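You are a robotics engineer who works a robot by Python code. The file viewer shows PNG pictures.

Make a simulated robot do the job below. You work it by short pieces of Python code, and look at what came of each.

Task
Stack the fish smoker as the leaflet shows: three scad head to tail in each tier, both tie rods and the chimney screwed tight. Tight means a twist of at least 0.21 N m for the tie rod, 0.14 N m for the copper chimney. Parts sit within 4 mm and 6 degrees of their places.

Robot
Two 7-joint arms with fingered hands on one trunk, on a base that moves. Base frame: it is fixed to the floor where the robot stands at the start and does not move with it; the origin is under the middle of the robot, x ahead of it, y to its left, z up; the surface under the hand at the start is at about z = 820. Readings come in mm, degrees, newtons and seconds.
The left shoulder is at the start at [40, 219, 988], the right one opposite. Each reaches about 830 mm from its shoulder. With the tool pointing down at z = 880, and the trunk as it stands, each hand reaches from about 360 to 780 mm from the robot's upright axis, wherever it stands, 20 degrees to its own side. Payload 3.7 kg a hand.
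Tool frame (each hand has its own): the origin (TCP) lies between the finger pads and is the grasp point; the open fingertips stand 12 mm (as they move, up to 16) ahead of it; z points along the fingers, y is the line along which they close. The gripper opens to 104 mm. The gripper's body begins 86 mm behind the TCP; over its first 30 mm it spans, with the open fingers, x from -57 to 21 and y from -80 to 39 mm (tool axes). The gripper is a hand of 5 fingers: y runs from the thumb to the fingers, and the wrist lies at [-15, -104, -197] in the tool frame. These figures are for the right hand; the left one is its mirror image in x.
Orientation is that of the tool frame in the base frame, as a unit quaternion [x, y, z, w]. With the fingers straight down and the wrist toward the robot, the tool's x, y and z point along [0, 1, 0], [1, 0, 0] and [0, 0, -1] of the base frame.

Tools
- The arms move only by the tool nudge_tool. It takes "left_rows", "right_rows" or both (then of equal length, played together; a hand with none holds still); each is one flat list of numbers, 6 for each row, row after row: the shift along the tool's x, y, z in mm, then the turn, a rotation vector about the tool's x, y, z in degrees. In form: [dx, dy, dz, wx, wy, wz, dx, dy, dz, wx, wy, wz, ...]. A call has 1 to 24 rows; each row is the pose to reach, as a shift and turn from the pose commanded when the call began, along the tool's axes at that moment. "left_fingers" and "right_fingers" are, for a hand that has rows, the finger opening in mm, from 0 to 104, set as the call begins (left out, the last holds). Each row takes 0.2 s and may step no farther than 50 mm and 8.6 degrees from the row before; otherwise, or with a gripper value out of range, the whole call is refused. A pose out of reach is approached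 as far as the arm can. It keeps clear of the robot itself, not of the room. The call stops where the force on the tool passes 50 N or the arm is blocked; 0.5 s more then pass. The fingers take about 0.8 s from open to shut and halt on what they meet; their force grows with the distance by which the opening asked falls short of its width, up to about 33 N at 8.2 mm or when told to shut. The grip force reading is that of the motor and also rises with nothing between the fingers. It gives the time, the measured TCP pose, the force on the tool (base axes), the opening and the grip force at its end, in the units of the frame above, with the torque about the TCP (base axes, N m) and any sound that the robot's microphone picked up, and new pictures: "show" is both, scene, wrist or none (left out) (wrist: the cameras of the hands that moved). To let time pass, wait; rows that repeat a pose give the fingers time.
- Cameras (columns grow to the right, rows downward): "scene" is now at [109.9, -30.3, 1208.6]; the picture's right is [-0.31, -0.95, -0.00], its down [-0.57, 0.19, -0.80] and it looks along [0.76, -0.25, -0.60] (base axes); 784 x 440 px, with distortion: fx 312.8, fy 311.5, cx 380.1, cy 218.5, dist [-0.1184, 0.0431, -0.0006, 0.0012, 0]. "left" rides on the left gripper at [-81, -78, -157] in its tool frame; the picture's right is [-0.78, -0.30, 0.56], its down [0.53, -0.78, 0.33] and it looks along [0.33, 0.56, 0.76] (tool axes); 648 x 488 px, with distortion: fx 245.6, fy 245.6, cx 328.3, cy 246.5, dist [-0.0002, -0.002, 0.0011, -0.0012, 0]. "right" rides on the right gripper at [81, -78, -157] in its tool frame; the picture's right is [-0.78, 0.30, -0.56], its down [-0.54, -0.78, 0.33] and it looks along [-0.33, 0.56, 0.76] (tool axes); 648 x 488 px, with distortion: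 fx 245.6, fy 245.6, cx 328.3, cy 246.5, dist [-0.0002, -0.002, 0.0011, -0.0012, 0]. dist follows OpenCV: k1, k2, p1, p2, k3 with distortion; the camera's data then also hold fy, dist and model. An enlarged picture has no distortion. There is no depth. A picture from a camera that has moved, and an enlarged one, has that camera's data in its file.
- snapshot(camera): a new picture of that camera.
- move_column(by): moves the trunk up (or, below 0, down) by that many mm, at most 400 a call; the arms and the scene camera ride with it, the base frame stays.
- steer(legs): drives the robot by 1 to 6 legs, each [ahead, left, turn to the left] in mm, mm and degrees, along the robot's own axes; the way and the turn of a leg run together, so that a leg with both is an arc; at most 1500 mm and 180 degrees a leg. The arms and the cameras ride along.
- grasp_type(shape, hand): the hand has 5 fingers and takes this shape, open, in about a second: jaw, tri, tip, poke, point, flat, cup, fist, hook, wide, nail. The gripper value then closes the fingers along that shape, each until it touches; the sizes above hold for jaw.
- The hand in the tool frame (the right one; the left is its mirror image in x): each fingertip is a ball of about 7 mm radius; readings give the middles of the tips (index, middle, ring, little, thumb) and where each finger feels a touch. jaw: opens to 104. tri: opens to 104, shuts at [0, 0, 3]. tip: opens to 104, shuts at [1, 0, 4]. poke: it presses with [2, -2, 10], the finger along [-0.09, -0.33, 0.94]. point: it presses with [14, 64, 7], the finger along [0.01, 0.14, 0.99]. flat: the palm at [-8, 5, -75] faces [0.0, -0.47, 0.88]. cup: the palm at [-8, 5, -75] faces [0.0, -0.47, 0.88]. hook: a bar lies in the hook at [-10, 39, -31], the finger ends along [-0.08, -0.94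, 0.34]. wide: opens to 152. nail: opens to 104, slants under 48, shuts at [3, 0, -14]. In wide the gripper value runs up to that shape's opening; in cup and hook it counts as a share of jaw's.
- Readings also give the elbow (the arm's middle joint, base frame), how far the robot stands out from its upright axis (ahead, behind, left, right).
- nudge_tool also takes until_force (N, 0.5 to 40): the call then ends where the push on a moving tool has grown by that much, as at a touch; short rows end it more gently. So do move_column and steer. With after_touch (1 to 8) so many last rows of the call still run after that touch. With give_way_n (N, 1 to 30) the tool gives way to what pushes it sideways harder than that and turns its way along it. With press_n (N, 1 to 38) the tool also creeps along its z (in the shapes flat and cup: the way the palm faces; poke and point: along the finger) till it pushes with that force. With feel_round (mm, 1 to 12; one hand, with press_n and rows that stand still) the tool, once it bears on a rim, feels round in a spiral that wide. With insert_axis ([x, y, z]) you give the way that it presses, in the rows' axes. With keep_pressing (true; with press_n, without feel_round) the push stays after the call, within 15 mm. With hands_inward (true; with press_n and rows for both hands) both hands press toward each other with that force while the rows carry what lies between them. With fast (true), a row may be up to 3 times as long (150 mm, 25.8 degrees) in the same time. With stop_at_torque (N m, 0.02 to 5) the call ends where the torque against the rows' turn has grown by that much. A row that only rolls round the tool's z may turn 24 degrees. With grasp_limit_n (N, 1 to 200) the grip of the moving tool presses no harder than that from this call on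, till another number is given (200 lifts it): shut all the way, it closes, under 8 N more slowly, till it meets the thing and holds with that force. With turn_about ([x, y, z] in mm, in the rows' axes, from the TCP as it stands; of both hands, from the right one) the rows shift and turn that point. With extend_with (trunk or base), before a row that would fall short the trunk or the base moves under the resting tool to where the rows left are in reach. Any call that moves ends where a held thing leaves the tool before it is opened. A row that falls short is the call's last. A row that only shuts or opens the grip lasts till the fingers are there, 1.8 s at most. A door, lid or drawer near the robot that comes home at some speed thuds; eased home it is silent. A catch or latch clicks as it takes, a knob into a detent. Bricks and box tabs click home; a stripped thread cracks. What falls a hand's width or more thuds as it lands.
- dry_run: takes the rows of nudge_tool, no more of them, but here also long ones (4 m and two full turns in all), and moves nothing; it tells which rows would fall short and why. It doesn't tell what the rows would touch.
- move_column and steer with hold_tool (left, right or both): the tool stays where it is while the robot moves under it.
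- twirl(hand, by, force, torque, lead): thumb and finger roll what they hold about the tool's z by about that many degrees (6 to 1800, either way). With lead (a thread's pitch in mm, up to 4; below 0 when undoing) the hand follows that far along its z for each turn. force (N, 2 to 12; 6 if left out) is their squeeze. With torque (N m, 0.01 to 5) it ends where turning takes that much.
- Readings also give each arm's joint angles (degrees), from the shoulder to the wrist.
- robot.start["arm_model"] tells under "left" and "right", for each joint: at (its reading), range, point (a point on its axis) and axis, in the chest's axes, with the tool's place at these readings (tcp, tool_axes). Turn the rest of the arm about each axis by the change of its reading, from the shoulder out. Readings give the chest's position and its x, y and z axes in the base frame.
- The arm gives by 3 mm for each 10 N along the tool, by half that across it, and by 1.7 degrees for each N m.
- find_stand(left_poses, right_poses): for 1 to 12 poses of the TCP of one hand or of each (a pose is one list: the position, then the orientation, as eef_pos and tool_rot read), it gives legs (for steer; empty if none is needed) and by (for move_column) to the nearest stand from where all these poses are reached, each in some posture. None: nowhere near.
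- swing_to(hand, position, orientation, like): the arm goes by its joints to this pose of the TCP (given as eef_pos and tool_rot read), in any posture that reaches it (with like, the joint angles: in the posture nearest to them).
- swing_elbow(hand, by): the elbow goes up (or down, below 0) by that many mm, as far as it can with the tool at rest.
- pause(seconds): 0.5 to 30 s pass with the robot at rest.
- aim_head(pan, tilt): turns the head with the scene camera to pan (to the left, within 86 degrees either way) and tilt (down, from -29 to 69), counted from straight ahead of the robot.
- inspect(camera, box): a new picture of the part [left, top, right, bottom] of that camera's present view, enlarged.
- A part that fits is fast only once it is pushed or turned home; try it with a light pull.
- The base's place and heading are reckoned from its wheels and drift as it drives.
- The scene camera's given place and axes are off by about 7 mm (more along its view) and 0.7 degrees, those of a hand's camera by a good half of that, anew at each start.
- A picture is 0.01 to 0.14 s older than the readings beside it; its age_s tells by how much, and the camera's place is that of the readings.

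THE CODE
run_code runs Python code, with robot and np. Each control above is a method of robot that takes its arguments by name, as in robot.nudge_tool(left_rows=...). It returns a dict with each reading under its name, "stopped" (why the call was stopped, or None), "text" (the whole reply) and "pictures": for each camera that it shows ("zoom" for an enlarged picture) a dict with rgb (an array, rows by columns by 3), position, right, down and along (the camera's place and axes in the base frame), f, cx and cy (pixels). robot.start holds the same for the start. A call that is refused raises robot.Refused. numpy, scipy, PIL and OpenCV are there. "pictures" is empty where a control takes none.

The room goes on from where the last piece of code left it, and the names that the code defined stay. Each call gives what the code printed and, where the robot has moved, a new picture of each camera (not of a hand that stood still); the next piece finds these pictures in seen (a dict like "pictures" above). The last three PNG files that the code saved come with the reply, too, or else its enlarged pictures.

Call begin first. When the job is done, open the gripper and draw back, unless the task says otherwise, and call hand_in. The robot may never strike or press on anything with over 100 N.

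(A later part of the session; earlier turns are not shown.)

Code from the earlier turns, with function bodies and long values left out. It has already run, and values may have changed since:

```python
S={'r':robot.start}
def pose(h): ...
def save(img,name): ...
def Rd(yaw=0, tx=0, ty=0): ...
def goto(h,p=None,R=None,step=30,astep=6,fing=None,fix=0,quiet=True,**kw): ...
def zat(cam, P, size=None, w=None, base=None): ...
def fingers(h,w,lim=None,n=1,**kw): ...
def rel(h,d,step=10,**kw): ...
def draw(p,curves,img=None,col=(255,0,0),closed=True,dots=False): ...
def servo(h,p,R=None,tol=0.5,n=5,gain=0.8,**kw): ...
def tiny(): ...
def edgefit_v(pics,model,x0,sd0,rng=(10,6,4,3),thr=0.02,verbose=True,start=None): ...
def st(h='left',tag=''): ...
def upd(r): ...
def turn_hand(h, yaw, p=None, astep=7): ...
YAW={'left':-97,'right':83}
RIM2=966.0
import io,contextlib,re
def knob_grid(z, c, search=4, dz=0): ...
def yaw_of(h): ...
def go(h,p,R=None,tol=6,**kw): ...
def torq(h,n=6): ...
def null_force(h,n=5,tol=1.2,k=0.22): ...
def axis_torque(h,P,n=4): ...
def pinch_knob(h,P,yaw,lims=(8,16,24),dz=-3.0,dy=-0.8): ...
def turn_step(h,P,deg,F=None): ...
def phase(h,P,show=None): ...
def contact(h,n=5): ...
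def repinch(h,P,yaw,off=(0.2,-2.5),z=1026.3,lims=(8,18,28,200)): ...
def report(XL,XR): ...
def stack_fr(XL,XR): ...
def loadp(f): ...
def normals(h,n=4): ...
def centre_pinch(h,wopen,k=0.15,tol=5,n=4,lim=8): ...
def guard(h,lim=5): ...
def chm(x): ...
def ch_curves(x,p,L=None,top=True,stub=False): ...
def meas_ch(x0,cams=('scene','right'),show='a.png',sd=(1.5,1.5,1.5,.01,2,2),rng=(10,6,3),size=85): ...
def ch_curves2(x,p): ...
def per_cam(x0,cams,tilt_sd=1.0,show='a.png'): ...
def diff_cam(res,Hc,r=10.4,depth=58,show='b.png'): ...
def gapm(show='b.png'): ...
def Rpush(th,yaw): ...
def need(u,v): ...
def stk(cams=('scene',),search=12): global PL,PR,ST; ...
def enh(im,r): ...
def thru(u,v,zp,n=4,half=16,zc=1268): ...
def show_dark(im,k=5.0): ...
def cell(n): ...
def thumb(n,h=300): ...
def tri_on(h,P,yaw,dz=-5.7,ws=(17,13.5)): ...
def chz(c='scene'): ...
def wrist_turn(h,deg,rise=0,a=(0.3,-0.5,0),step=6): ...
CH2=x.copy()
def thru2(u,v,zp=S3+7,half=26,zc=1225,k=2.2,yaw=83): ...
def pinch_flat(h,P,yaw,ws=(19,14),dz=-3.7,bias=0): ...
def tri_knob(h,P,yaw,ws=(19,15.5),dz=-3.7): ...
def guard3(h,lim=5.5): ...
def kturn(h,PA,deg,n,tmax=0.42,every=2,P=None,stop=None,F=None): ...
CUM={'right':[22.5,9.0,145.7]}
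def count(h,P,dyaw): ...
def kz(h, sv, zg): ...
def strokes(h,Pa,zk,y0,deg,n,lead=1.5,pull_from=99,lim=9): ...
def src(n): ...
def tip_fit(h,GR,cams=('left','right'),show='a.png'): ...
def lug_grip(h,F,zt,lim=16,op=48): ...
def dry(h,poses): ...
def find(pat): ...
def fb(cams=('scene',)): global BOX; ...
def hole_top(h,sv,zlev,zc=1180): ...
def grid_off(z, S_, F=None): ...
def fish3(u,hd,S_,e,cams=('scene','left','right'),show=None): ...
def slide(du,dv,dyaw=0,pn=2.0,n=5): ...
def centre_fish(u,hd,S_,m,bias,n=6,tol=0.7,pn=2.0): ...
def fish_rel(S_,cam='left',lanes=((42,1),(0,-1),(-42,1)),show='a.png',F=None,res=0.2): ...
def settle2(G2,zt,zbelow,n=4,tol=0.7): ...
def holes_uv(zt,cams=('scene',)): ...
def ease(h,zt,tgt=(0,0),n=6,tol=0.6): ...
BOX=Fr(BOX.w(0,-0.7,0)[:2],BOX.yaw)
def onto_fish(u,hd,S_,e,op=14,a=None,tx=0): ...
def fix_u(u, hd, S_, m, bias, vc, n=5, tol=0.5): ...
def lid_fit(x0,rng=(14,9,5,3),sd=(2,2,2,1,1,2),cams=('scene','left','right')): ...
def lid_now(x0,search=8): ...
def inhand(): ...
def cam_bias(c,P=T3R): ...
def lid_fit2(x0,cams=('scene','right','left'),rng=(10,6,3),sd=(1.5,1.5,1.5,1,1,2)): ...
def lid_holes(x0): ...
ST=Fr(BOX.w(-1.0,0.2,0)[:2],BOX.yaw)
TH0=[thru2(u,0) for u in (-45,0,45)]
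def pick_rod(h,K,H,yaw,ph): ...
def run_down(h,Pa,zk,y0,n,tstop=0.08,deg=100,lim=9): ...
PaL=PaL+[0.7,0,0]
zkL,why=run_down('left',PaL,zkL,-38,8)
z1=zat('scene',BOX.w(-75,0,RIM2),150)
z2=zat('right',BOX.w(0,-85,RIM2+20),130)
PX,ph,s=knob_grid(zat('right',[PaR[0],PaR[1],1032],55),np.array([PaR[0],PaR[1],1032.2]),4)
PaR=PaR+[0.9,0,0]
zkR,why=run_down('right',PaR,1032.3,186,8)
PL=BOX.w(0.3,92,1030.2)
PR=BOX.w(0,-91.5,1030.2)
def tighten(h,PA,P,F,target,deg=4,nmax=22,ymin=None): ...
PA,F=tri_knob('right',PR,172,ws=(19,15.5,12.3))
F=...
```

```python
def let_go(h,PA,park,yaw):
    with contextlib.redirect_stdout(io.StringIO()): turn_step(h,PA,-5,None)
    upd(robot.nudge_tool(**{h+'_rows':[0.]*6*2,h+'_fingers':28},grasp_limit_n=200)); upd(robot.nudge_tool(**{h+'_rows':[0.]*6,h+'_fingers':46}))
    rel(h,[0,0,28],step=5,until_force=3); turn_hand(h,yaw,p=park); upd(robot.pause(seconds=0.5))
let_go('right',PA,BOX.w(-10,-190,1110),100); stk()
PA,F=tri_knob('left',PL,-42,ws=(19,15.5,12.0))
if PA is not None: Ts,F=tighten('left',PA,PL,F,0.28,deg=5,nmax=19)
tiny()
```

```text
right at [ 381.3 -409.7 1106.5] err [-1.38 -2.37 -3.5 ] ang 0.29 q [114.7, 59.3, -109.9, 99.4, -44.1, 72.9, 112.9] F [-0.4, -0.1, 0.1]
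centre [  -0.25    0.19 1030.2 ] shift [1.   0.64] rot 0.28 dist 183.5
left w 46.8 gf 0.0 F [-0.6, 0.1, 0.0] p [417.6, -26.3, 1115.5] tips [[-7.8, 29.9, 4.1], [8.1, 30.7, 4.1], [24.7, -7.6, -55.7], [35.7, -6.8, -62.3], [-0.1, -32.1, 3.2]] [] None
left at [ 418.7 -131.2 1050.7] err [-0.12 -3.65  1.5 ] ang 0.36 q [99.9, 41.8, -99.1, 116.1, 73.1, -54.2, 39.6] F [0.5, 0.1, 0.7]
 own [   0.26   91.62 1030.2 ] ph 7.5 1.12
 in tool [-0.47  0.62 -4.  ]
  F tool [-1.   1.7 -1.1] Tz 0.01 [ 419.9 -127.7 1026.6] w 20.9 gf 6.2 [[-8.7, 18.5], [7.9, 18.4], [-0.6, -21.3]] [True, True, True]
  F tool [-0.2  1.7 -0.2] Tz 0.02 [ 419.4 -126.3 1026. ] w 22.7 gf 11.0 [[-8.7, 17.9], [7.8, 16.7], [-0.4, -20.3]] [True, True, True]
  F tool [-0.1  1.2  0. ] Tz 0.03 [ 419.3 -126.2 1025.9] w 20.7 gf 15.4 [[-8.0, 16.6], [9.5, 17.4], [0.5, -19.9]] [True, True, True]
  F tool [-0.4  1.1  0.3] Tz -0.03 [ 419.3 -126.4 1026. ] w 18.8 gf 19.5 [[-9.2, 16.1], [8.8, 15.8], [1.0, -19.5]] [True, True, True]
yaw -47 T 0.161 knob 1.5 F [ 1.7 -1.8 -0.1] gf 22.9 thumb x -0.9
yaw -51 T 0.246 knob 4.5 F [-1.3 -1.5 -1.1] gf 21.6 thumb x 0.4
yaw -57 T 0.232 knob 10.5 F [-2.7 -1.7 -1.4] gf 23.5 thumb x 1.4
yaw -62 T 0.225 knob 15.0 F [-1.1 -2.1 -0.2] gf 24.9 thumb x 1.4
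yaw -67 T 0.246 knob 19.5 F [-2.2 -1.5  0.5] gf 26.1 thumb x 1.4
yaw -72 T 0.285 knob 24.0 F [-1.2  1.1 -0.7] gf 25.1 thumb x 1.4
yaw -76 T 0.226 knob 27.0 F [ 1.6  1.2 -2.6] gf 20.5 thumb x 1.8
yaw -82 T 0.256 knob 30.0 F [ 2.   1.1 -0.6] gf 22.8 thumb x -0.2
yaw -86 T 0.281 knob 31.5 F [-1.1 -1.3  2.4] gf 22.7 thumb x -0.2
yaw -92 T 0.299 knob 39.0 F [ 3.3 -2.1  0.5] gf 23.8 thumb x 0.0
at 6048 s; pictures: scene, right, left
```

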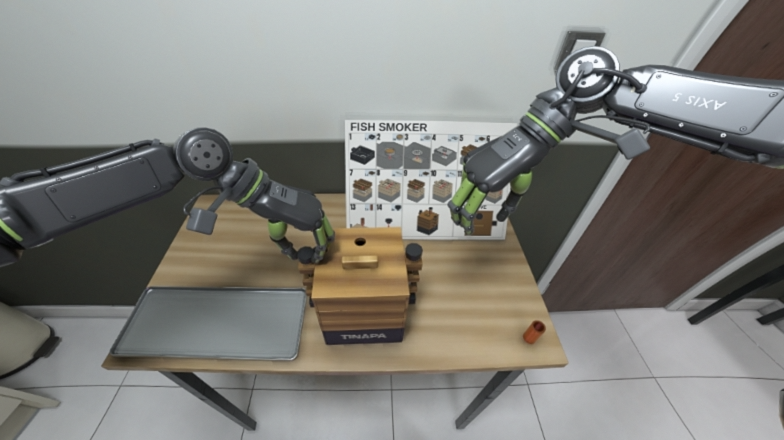

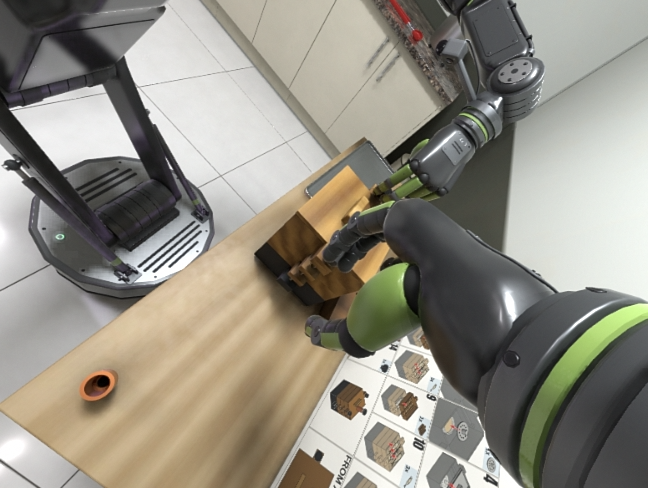

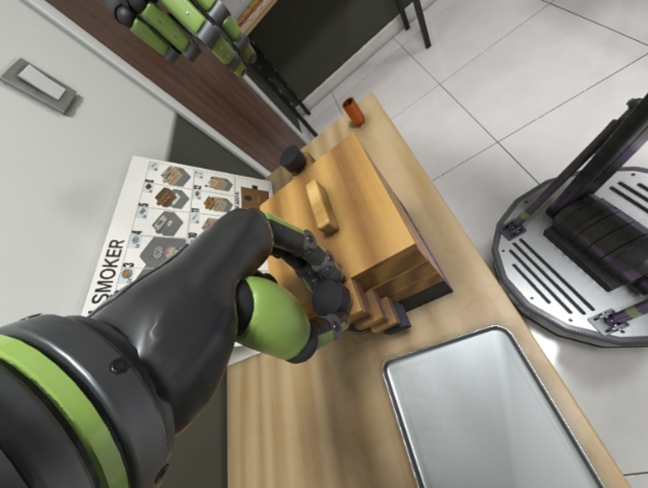

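```python
let_go('left',PA,BOX.w(-10,190,1115),-85); stk()
PA,F=tri_knob('right',PR,165,ws=(19,15.5,11.5))
if PA is not None: Ts,F=tighten('right',PA,PR,F,0.30,deg=4,nmax=12)
tiny()
```

```text
centre [  -0.36    0.05 1030.2 ] shift [0.89 0.5 ] rot 0.19 dist 183.6
right w 45.8 gf 0.0 F [-0.1, -1.4, -0.7] p [381.3, -408.3, 1109.8] tips [[8.4, 29.7, 3.9], [-8.2, 31.1, 4.2], [-24.2, -7.3, -55.5], [-36.9, -8.0, -62.0], [0.0, -30.8, 2.9]] [] None
 own [  -0.3   -92.03 1030.2 ] ph 3.0 1.20
right at [ 404.7 -311.8 1032.1] err [ 2.44 -1.32 -1.4 ] ang 0.17 q [98.8, 24.7, -105.8, 74.2, -46.2, 98.0, 62.4] F [0.1, 0.1, 0.1]
 in tool [-0.11  1.1  -4.1 ]
  F tool [-0.5  1.5  0.8] Tz 0.00 [ 400.2 -310.2 1025.4] w 23.5 gf 6.4 [[9.1, 17.1], [-8.2, 16.6], [-0.4, -20.7]] [True, True, True]
  F tool [0.7 1.6 0. ] Tz 0.01 [ 400.1 -310.2 1025.7] w 20.8 gf 9.2 [[9.1, 17.1], [-9.2, 16.6], [-0.4, -20.7]] [True, True, True]
  F tool [-0.6  1.5 -0.7] Tz 0.02 [ 400.3 -309.9 1025.9] w 18.7 gf 13.5 [[9.0, 17.0], [-7.7, 15.7], [1.3, -21.0]] [True, True, True]
  F tool [-0.5  0.9  0. ] Tz 0.01 [ 400.6 -310.1 1025.6] w 17.6 gf 23.5 [[8.9, 15.2], [-8.4, 16.2], [0.6, -20.3]] [True, True, True]
yaw 161 T 0.105 knob 1.5 F [-1.5  0.1  0.2] gf 23.8 thumb x -0.7
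yaw 157 T 0.173 knob 3.0 F [ 0.4  0.2 -0. ] gf 25.0 thumb x -1.6
yaw 153 T 0.255 knob 4.5 F [-0.4  0.1 -0.4] gf 24.7 thumb x -0.6
yaw 149 T 0.238 knob 7.5 F [ 2.3 -0.9  0. ] gf 24.9 thumb x -1.8
yaw 145 T 0.176 knob 10.5 F [3.  5.9 0.1] gf 23.7 thumb x 1.2
guard
at 6089 s; pictures: scene, right, left
```

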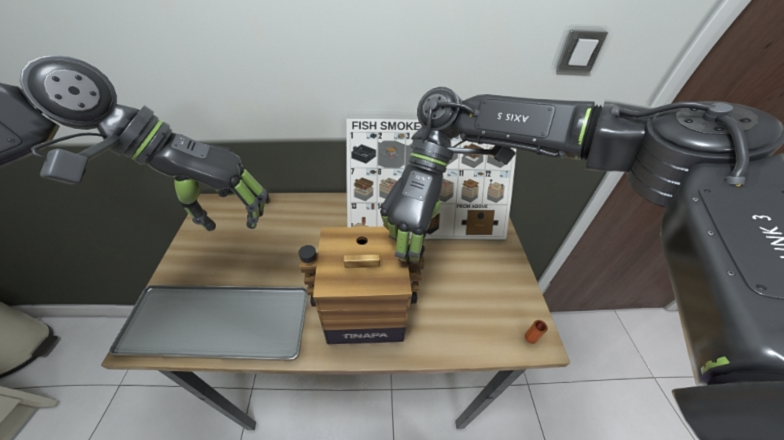

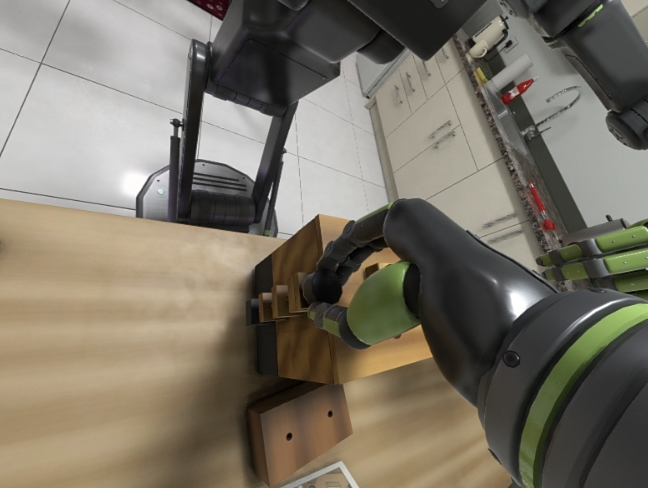

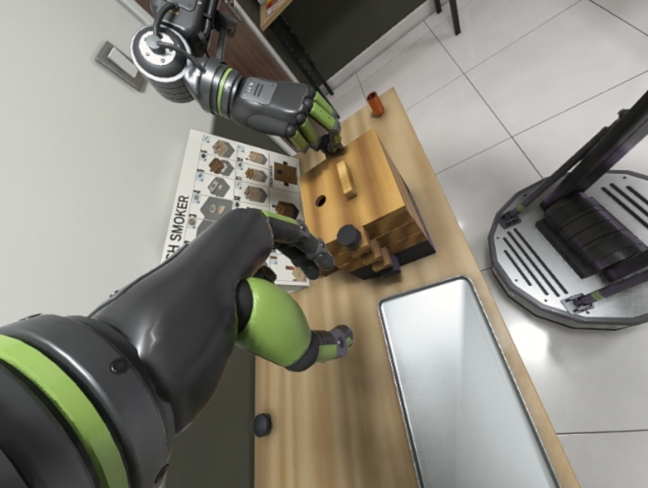

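```python
T,F=null_force('right',n=4,tol=2)
Ts,F=tighten('right',PA,PR,F,0.30,deg=4,nmax=12)
tiny()
```

```text
F [2.8 6.1 0. ] T [0.04 0.04 0.13] [ 403.2 -308.5 1026.6]
  F [3.2 1.7 1.1] T [-0.    0.07  0.1 ] [ 403.2 -308.3 1026.5]
  F [1.1 3.6 1. ] T [0.05 0.04 0.  ] [ 403.8 -308.  1025.9]
  F [0.6 2.6 0.5] T [0.04 0.04 0.01] [ 403.9 -307.9 1026.1]
yaw 141 T 0.051 knob 0.0 F [0.6 1.6 0.3] gf 21.9 thumb x 0.3
yaw 137 T 0.200 knob 1.5 F [ 0.3  3.2 -0.6] gf 24.0 thumb x -1.3
yaw 133 T 0.268 knob 9.0 F [ 0.6  2.2 -2.2] gf 23.6 thumb x 1.3
yaw 130 T 0.265 knob 12.0 F [0.7 1.1 0. ] gf 23.0 thumb x 1.3
yaw 126 T 0.269 knob 16.5 F [ 0.4  1.  -0. ] gf 23.1 thumb x 1.3
yaw 121 T 0.264 knob 19.5 F [ 2.7  1.7 -0.2] gf 22.9 thumb x 1.3
yaw 117 T 0.312 knob 22.5 F [1.3 3.6 0.6] gf 22.9 thumb x 1.3
yaw 113 T 0.281 knob 25.5 F [1.2 1.4 0.4] gf 22.8 thumb x 1.3
yaw 109 T 0.201 knob 27.0 F [ 0.4  1.6 -2.4] gf 20.6 thumb x 1.3
yaw 105 T 0.240 knob 30.0 F [ 2.6  1.3 -0.4] gf 23.7 thumb x 1.2
yaw 101 T 0.167 knob 28.5 F [ 2.6  1.4 -0.3] gf 23.8 thumb x 0.2
yaw 97 T 0.160 knob 28.5 F [3.2 1.4 0.1] gf 21.1 thumb x -0.9
at 6124 s; pictures: scene, right
```

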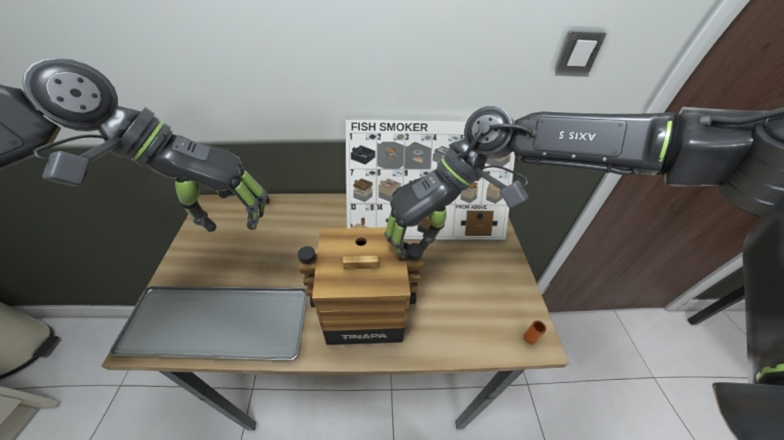

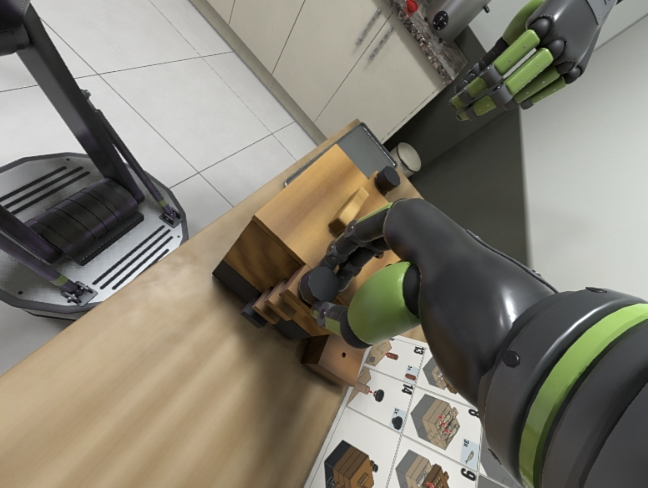

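```python
let_go('right',PA,BOX.w(-10,-170,1090),125); stk()
PA,F=tri_knob('right',PR,140,ws=(19,15.5,11.5))
if PA is not None: Ts,F=tighten('right',PA,PR,F,0.305,deg=4,nmax=8)
tiny()
```

```text
right at [ 407.7 -308.4 1053.1] err [-5.1  1.  -1.9] ang 0.00 q [107.6, 43.3, -111.9, 96.0, -44.4, 58.9, 115.0] F [0.4, -0.9, -0.2]
centre [  -0.49    0.06 1030.2 ] shift [0.76 0.51] rot 0.10 dist 183.6
right w 44.0 gf 0.0 F [-0.1, -0.3, -0.3] p [385.9, -388.9, 1090.9] tips [[8.7, 30.0, 3.6], [-9.2, 30.3, 3.4], [-25.1, -6.1, -56.3], [-35.8, -8.3, -62.3], [0.2, -31.3, 3.2]] [] None
 own [  -1.27  -91.04 1030.2 ] ph 3.0 1.03
 in tool [ 0.25  0.06 -3.7 ]
  F tool [0.8 0.3 0.2] Tz 0.00 [ 401.1 -310.6 1027.6] w 22.8 gf 4.6 [[9.4, 16.4], [-7.8, 17.5], [0.0, -21.8]] [True, True, True]
  F tool [ 0.5  0.8 -0.2] Tz -0.01 [ 401.1 -310.6 1027.7] w 22.1 gf 6.3 [[9.7, 16.3], [-9.0, 17.2], [-0.4, -22.4]] [True, True, True]
  F tool [ 0.1 -0.2 -0.2] Tz 0.04 [ 401.1 -310.5 1027.7] w 19.5 gf 11.1 [[9.0, 15.8], [-8.7, 16.4], [0.0, -21.5]] [True, True, True]
  F tool [-0.6  1.1  0. ] Tz 0.01 [ 401.3 -310.4 1027.6] w 17.7 gf 17.9 [[10.0, 14.5], [-9.3, 14.6], [-0.6, -21.9]] [True, True, True]
yaw 136 T 0.161 knob 0.0 F [-1.2 -0.8  0.2] gf 24.6 thumb x -0.8
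yaw 133 T 0.198 knob 3.0 F [-0.6 -1.3 -0.2] gf 24.6 thumb x 0.3
yaw 128 T 0.264 knob 4.5 F [-2.4  1.   0.1] gf 24.7 thumb x 0.1
yaw 125 T 0.281 knob 7.5 F [-1.2  1.3 -0.1] gf 24.7 thumb x 0.1
yaw 120 T -0.063 knob 15.0 F [-12.    3.    2.4] gf 1.1 thumb x 13.0
guard
at 6163 s; pictures: scene, right, left
```

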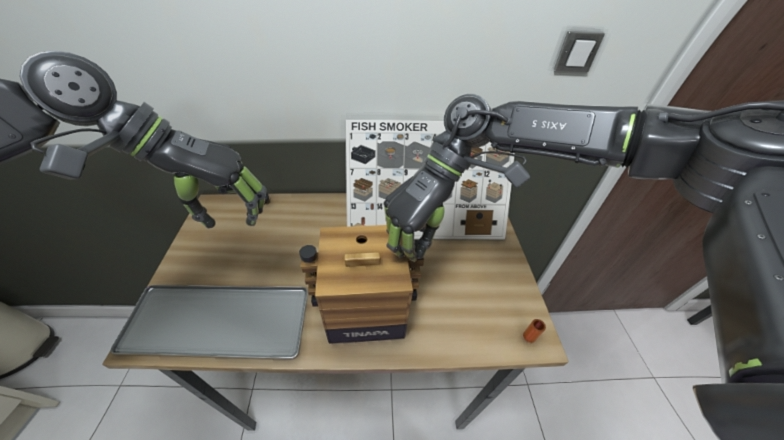

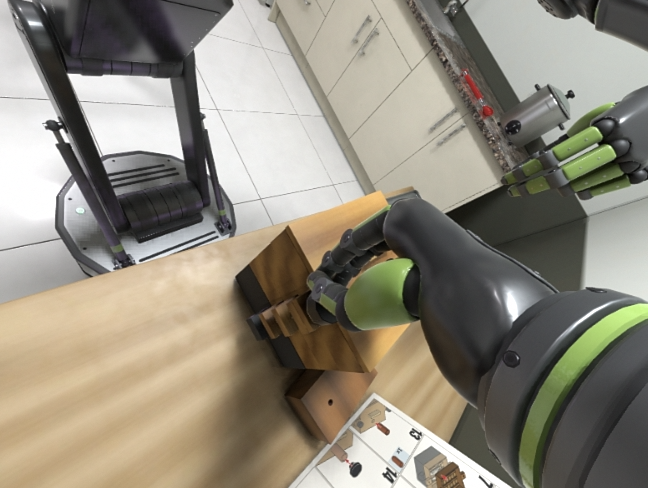

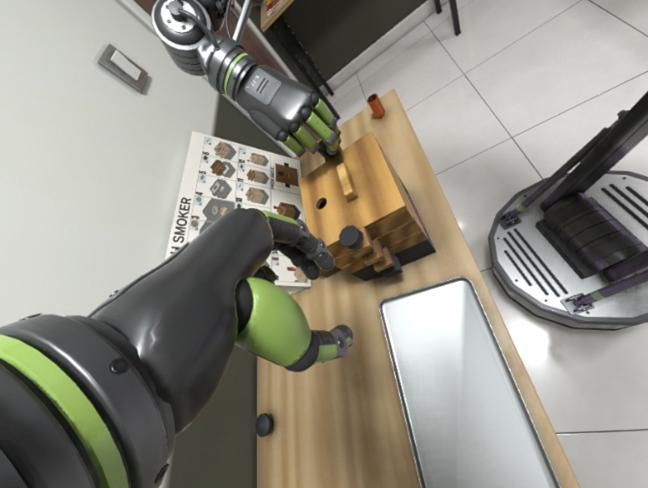

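```python
st('right'); T,F=null_force('right',n=5,tol=2.5,k=0.2)
for w in (22,32,46):
    upd(robot.nudge_tool(right_rows=[0.]*6*2,right_fingers=w,grasp_limit_n=200)); ok,F=guard3('right')
    if np.linalg.norm(F)>4: null_force('right',n=3,tol=2.5)
r=rel('right',[0,0,28],step=3,until_force=4); turn_hand('right',100,p=BOX.w(-10,-190,1110)); upd(robot.pause(seconds=0.5)); stk()
```

```text
t=6163.0 p [397.2, -308.1, 1029.8] w 7.5 gf 1.1 F [-12.97, 2.95, 2.86] tips [[9.2, 8.3, 3.9], [-9.3, 10.2, 3.3], [13.0, -1.3, -2.4]] touch [None, [-8.2, 4.0, 4.2], [7.9, -3.9, 2.2]] 
  F [-12.6   3.    2.6] T [-0.    0.04 -0.13] [ 397.2 -308.2 1029.8]
  F [-11.2   2.4   1.7] T [ 0.    0.06 -0.09] [ 393.9 -307.7 1030.2]
  F [-10.2   2.3   2. ] T [-0.01  0.03 -0.08] [ 393.2 -306.6 1030. ]
  F [-8.6  1.8  1.3] T [-0.02  0.03 -0.08] [ 392.2 -308.9 1029.9]
  F [-8.5  1.5  1.8] T [-0.03  0.02 -0.06] [ 392.4 -308.6 1030.8]
  F tool [ 3.7 -3.1  0.3] Tz -0.05 [ 389.9 -310.2 1029.8] w 21.0 gf 0.1 [[9.8, 18.0], [-8.0, 18.7], [5.5, -12.0]] [False, False, True]
  F [-10.3  -4.2   1.9] T [-0.07  0.05 -0.2 ] [ 386.2 -310.2 1031.2]
  F [-10.6  -6.2   4.4] T [-0.11 -0.02 -0.24] [ 387.  -311.5 1027.6]
  F [-7.5 -5.4  1.3] T [-0.03 -0.02 -0.17] [ 387.2 -312.6 1028.2]
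  F tool [ 0.9 -1.3  0.2] Tz -0.03 [ 388.  -312.9 1031.4] w 31.9 gf 0.0 [[8.4, 23.5], [-7.7, 22.6], [-0.2, -23.4]] [False, False, True]
  F tool [-0.2 -0.6 -1. ] Tz -0.01 [ 388.4 -311.8 1031. ] w 45.9 gf 0.0 [[9.2, 29.5], [-8.7, 29.1], [-0.1, -31.1]] None
right at [ 381.1 -409.3 1106.3] err [-1.58 -1.97 -3.7 ] ang 0.42 q [114.4, 59.4, -109.5, 99.0, -43.8, 73.3, 112.3] F [0.8, -0.5, 0.5]
centre [   3.59   -3.97 1030.2 ] shift [ 4.84 -3.52] rot 4.25 dist 183.3
at 6191 s; pictures: scene, right, 10641_zoom.png, 10643_zoom.png
```

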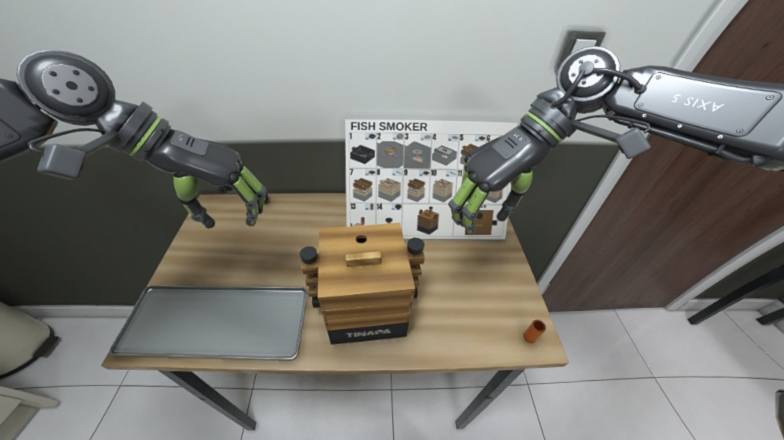

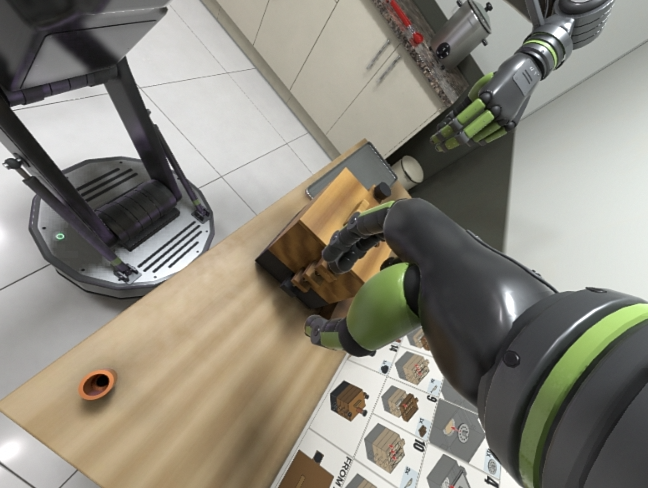

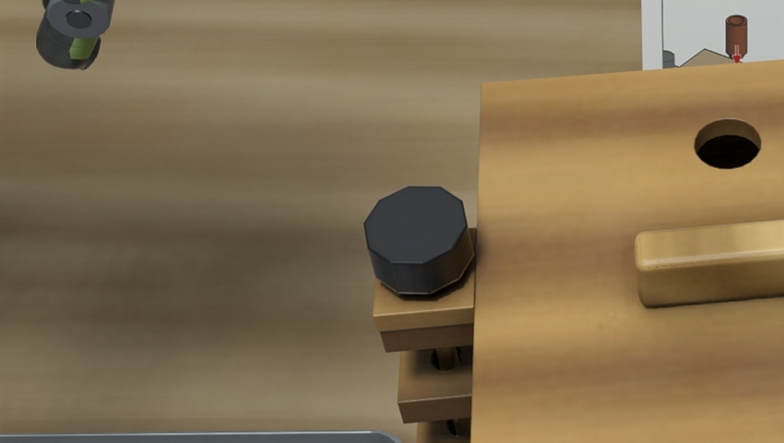

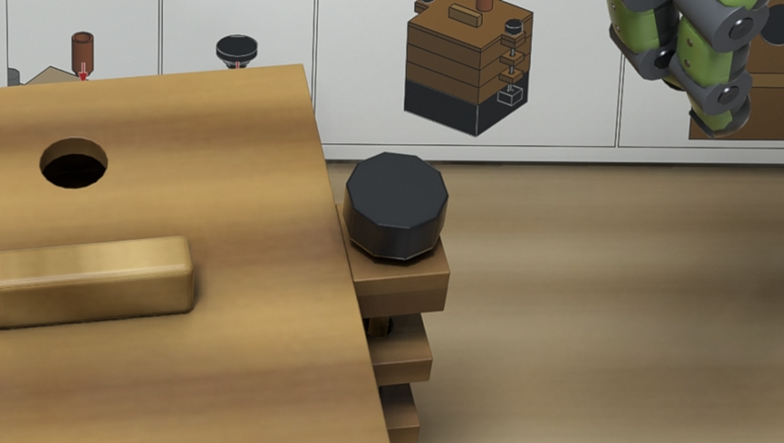

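```python
goto('left',BOX.w(0,210,1120),Rd(-80))
HC=ST.w(40.8,0.8,1011.2)
goto('right',[470,-300,1120],Rd(83)); YAW['right']=83
TH1=[thru2(u,0) for u in (-45,0,45)]; save(np.vstack([np.hstack(TH0),np.hstack(TH1)]),'a.png')
```

```text
left at [ 431.1  -10.5 1113.7] err [ 0.33 -0.39 -6.3 ] ang 0.42 q [97.9, 54.6, -86.6, 96.3, 119.1, -69.9, -40.3] F [0.0, 0.8, 0.3]
right at [ 472.7 -300.  1124.2] err [2.7 0.  4.2] ang 0.41 q [114.3, 37.7, -111.2, 84.6, -43.9, 59.5, 131.8] F [-0.4, 0.3, 0.2]
right at [ 498.1 -155.  1065.6] err [-1.75  0.81 -2.4 ] ang 0.36 q [105.9, 15.6, -111.3, 72.0, -46.0, 48.7, 138.1] F [0.0, -0.6, -0.2]
right servo n=2 err [0.95 0.01 0.  ] ang 0.17
right servo n=2 err [-0.34  0.56 -1.7 ] ang 0.36
right servo n=2 err [-1.83  1.02  1.1 ] ang 0.16
at 6205 s; pictures: scene, right, left, a.png
```

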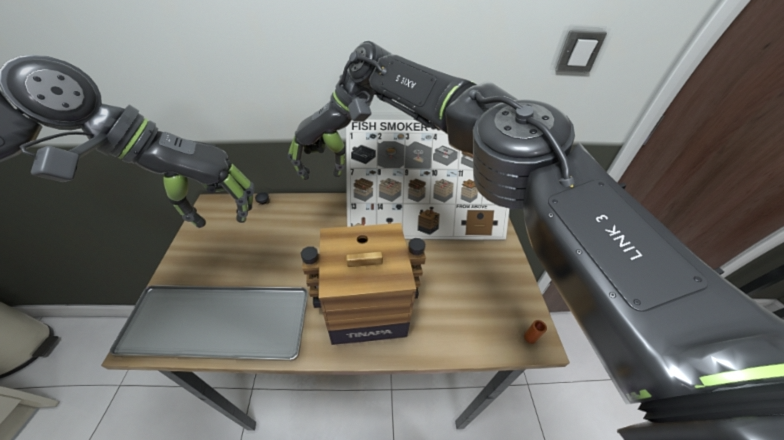

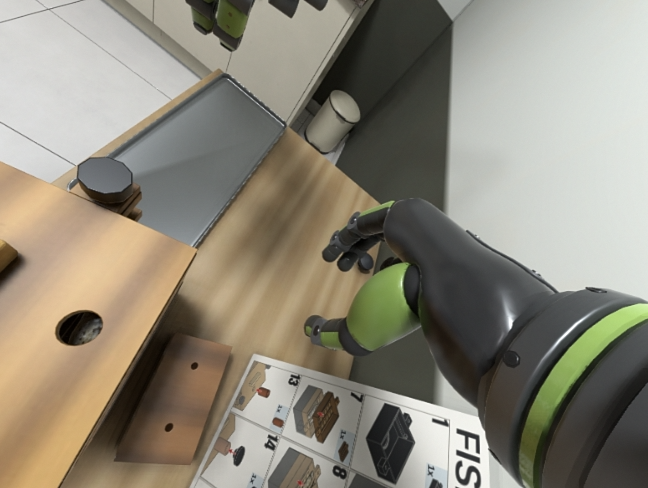

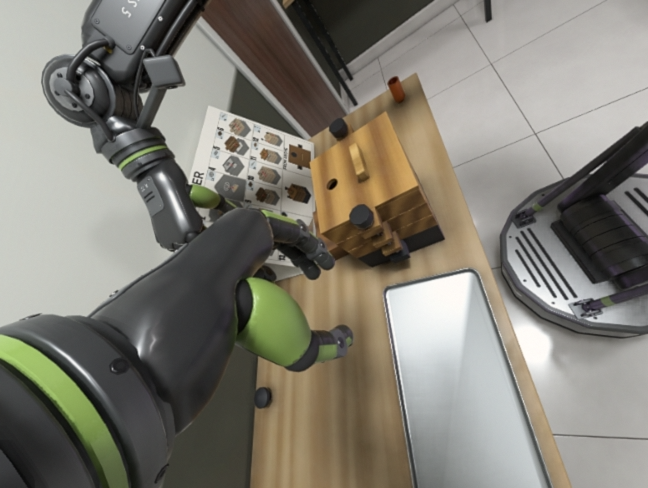

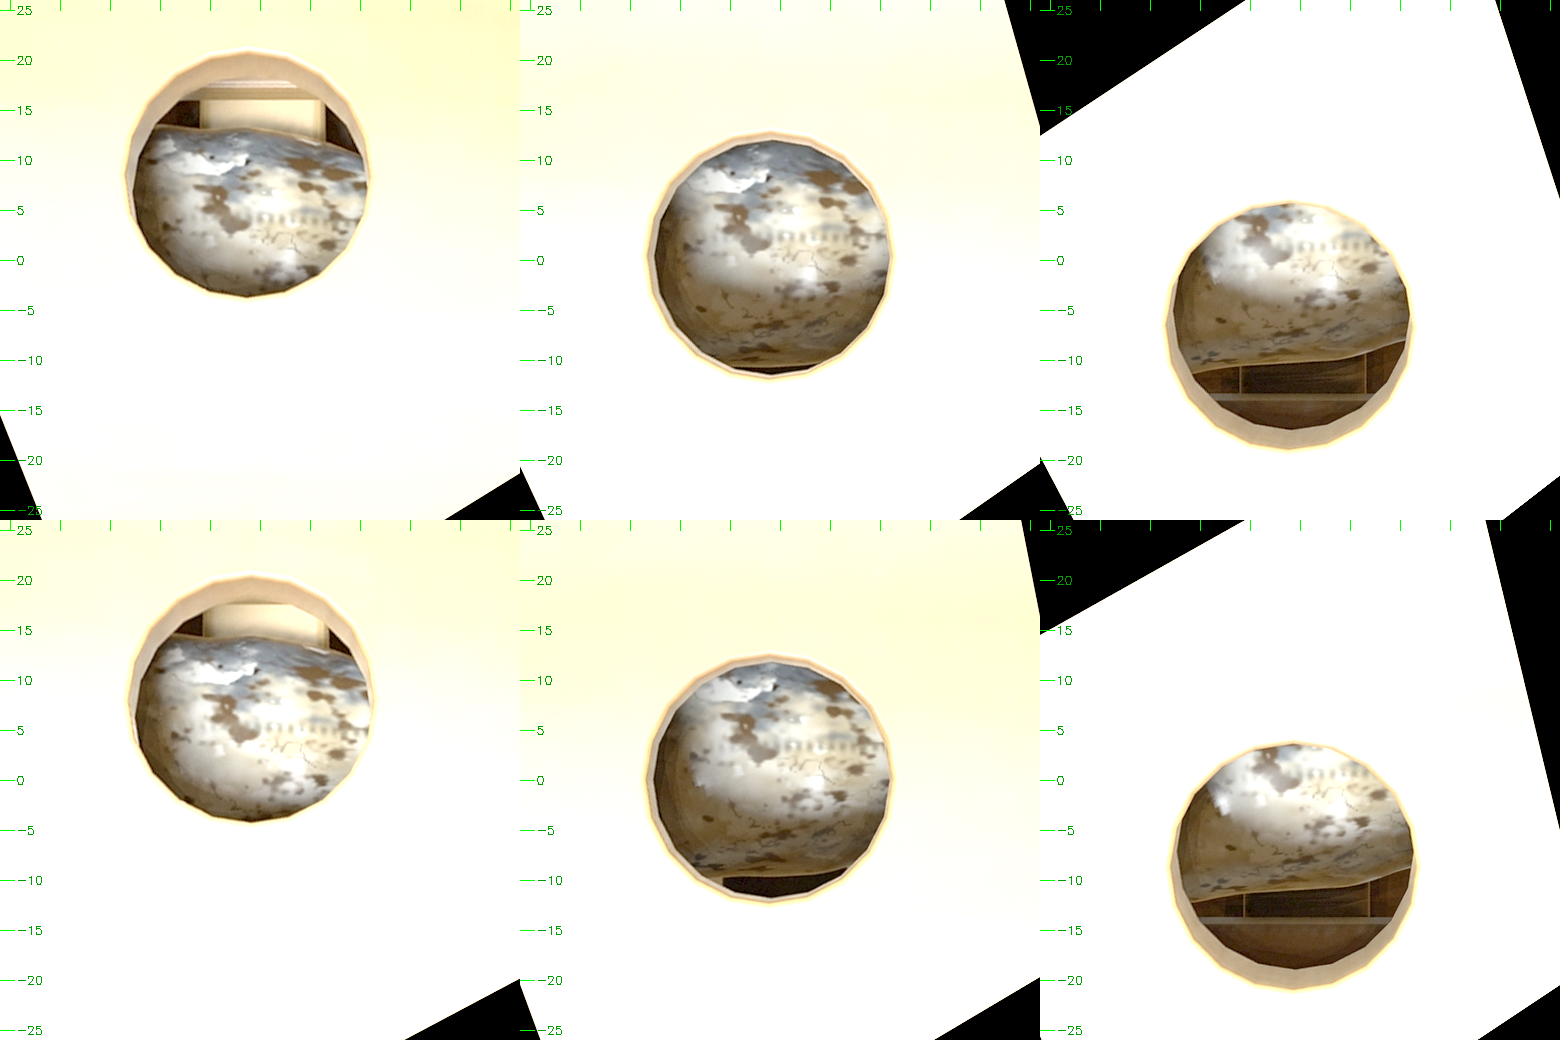

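```python
goto('right',[520,-250,1120],Rd(83)); goto('right',ST.w(-10,-150,1090),Rd(90)); YAW['right']=90; upd(robot.pause(seconds=0.5))
print('right knob phase',knob_grid(zat('right',PR,55),PR,4)[1:],'left',knob_grid(zat('scene',PL,55),PL,4)[1:], 'z',kz('right',-1,1030.3),kz('left',1,1030.3))
print(find('meas_ch|per_cam|diff_cam|gapm'),find('tri_on'),find('CH2'))
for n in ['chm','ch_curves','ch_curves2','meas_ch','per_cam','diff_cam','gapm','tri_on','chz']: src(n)
```

```text
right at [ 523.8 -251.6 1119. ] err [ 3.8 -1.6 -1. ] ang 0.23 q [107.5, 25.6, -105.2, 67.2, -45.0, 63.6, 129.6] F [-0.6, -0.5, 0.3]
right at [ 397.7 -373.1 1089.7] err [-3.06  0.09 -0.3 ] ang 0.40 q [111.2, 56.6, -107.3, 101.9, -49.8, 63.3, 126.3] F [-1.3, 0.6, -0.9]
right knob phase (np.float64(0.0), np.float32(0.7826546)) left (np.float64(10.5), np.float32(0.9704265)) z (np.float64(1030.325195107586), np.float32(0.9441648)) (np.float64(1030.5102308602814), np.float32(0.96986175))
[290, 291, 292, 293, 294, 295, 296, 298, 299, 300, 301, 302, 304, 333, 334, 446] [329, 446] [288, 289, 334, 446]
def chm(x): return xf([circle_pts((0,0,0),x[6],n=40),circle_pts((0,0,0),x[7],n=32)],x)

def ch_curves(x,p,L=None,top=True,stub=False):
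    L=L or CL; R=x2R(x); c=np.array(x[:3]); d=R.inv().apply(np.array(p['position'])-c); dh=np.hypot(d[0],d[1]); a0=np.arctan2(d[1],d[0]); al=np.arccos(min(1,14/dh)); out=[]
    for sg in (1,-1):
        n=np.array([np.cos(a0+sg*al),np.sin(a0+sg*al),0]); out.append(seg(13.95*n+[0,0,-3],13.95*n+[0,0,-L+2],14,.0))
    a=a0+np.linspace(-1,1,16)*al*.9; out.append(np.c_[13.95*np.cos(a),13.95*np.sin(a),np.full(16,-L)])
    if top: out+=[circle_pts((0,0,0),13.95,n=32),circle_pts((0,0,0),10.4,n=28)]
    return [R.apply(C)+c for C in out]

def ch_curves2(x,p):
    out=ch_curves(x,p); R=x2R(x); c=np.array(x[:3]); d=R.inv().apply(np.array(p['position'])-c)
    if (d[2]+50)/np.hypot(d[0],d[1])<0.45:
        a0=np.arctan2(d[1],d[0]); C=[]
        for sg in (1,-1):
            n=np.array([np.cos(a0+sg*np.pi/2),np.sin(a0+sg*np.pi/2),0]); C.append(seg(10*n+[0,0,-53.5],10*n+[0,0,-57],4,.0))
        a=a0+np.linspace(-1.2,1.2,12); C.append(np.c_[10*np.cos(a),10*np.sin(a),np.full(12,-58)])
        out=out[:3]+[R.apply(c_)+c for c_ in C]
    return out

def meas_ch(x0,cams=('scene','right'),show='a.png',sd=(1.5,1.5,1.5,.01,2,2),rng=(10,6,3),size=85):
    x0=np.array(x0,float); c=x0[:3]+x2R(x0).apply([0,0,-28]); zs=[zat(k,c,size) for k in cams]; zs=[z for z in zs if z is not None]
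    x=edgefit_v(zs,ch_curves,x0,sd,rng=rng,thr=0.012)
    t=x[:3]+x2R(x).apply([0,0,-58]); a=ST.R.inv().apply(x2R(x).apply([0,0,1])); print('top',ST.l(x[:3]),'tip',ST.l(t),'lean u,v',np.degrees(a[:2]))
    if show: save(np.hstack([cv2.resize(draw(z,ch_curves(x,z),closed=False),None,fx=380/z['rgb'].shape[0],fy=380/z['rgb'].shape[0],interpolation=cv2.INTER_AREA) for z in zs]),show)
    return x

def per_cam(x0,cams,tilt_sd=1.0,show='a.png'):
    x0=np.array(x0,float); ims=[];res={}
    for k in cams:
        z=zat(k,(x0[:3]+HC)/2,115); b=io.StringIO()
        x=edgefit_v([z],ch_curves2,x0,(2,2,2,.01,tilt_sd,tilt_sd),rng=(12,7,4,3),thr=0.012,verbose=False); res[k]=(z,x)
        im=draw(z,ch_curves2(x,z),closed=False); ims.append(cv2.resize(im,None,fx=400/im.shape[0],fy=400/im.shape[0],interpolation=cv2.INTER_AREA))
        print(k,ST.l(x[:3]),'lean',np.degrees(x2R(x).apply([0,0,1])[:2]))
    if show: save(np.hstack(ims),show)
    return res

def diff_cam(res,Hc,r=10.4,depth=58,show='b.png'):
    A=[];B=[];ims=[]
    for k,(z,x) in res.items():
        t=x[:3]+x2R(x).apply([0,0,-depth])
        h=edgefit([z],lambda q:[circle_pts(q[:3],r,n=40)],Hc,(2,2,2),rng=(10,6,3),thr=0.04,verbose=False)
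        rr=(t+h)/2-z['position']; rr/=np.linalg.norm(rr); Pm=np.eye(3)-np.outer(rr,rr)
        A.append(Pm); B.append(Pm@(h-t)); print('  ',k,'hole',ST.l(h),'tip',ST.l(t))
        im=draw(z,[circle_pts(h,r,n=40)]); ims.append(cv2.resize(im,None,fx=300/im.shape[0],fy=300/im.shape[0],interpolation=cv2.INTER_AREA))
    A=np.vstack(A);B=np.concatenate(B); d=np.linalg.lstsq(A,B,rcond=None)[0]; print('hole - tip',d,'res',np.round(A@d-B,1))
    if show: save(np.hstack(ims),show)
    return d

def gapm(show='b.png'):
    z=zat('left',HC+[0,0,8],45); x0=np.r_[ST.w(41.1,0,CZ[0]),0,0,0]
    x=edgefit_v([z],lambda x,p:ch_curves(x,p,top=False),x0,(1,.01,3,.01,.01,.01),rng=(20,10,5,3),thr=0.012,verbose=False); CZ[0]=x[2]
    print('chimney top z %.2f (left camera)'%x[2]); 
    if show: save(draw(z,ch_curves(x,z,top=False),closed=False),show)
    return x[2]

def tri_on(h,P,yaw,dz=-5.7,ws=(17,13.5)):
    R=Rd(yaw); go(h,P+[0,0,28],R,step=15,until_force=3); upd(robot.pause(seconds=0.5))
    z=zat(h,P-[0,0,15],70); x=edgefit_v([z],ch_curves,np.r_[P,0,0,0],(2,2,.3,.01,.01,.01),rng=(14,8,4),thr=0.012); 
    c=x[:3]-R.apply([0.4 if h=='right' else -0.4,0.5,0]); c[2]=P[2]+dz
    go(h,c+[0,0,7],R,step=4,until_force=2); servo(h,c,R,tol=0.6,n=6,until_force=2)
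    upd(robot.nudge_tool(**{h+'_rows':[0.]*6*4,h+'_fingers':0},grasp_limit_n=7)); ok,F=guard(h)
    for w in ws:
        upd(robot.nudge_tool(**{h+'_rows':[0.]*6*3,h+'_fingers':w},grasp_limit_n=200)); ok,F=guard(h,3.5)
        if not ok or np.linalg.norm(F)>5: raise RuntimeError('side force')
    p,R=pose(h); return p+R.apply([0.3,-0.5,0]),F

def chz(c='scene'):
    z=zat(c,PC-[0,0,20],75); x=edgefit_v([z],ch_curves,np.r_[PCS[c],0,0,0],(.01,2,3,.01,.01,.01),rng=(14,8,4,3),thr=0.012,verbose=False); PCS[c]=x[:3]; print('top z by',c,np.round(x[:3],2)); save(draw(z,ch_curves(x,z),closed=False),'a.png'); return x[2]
at 6210 s; pictures: scene, right, 10674_zoom.png, 10676_zoom.png, 10678_zoom.png
```

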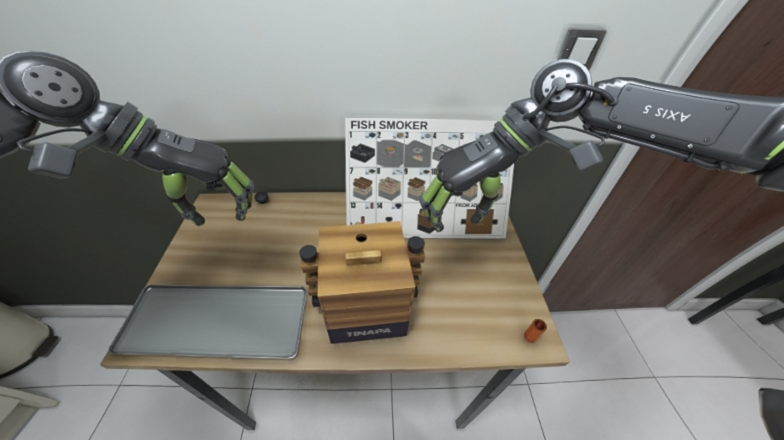

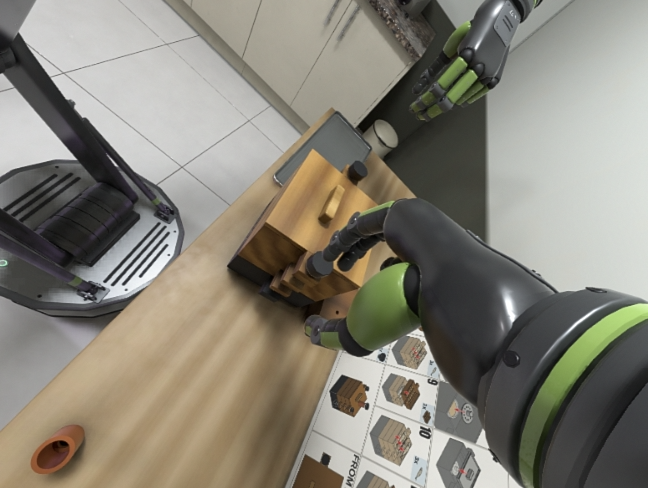

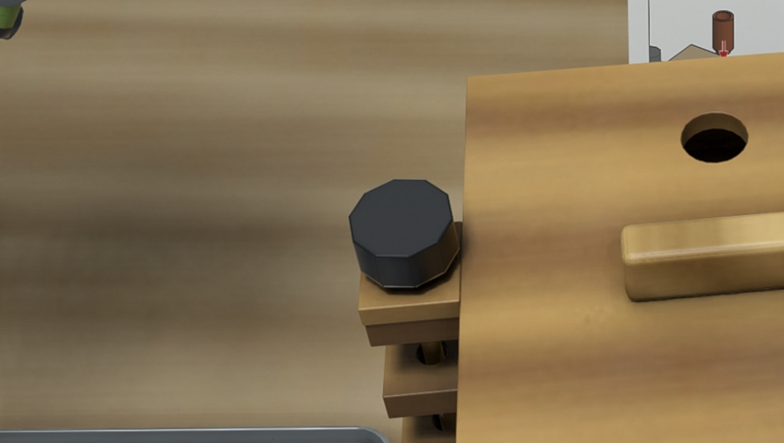

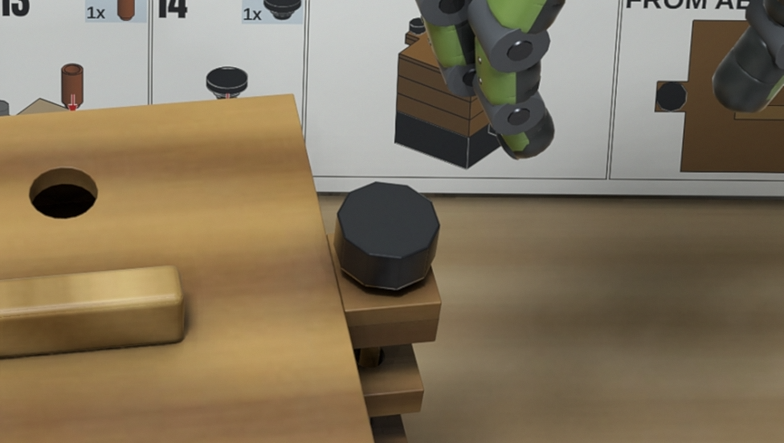

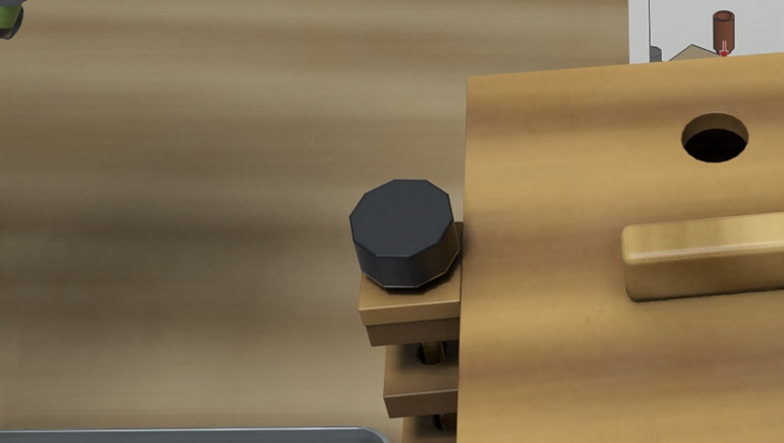

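```python
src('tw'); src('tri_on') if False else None
print(CH2, HC, ST, pose('right'), pose('left'))
YAW['right']=90; YAW['left']=-80
R=Rd(90)
go('right',[330,-520,1080],R,step=20); go('right',[CH2[0],CH2[1],905],R,step=15,until_force=4); upd(robot.pause(seconds=0.5))
z2=zat('right',CH2[:3]-[0,0,15],70)
x=edgefit_v([z2],ch_curves,np.r_[CH2[:3],0,0,0],(2,2,1,.01,.01,.01),rng=(12,7,4),thr=0.012); print(x)
save(draw(z2,ch_curves(x,z2),closed=False),'a.png'); CH3=x
```

```text
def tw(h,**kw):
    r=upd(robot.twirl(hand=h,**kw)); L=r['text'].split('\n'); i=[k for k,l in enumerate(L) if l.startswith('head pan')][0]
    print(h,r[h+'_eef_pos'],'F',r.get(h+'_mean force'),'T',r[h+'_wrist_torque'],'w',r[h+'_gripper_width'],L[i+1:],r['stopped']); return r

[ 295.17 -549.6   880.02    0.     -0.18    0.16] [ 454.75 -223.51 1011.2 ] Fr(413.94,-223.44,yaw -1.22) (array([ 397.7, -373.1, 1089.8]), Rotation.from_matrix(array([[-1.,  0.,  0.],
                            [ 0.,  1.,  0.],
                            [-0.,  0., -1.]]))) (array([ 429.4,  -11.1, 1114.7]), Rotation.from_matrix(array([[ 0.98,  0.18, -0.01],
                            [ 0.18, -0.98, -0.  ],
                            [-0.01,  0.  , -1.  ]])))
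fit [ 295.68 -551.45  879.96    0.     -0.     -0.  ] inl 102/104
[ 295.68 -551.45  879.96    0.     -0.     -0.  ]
at 6222 s; pictures: scene, right, a.png
```

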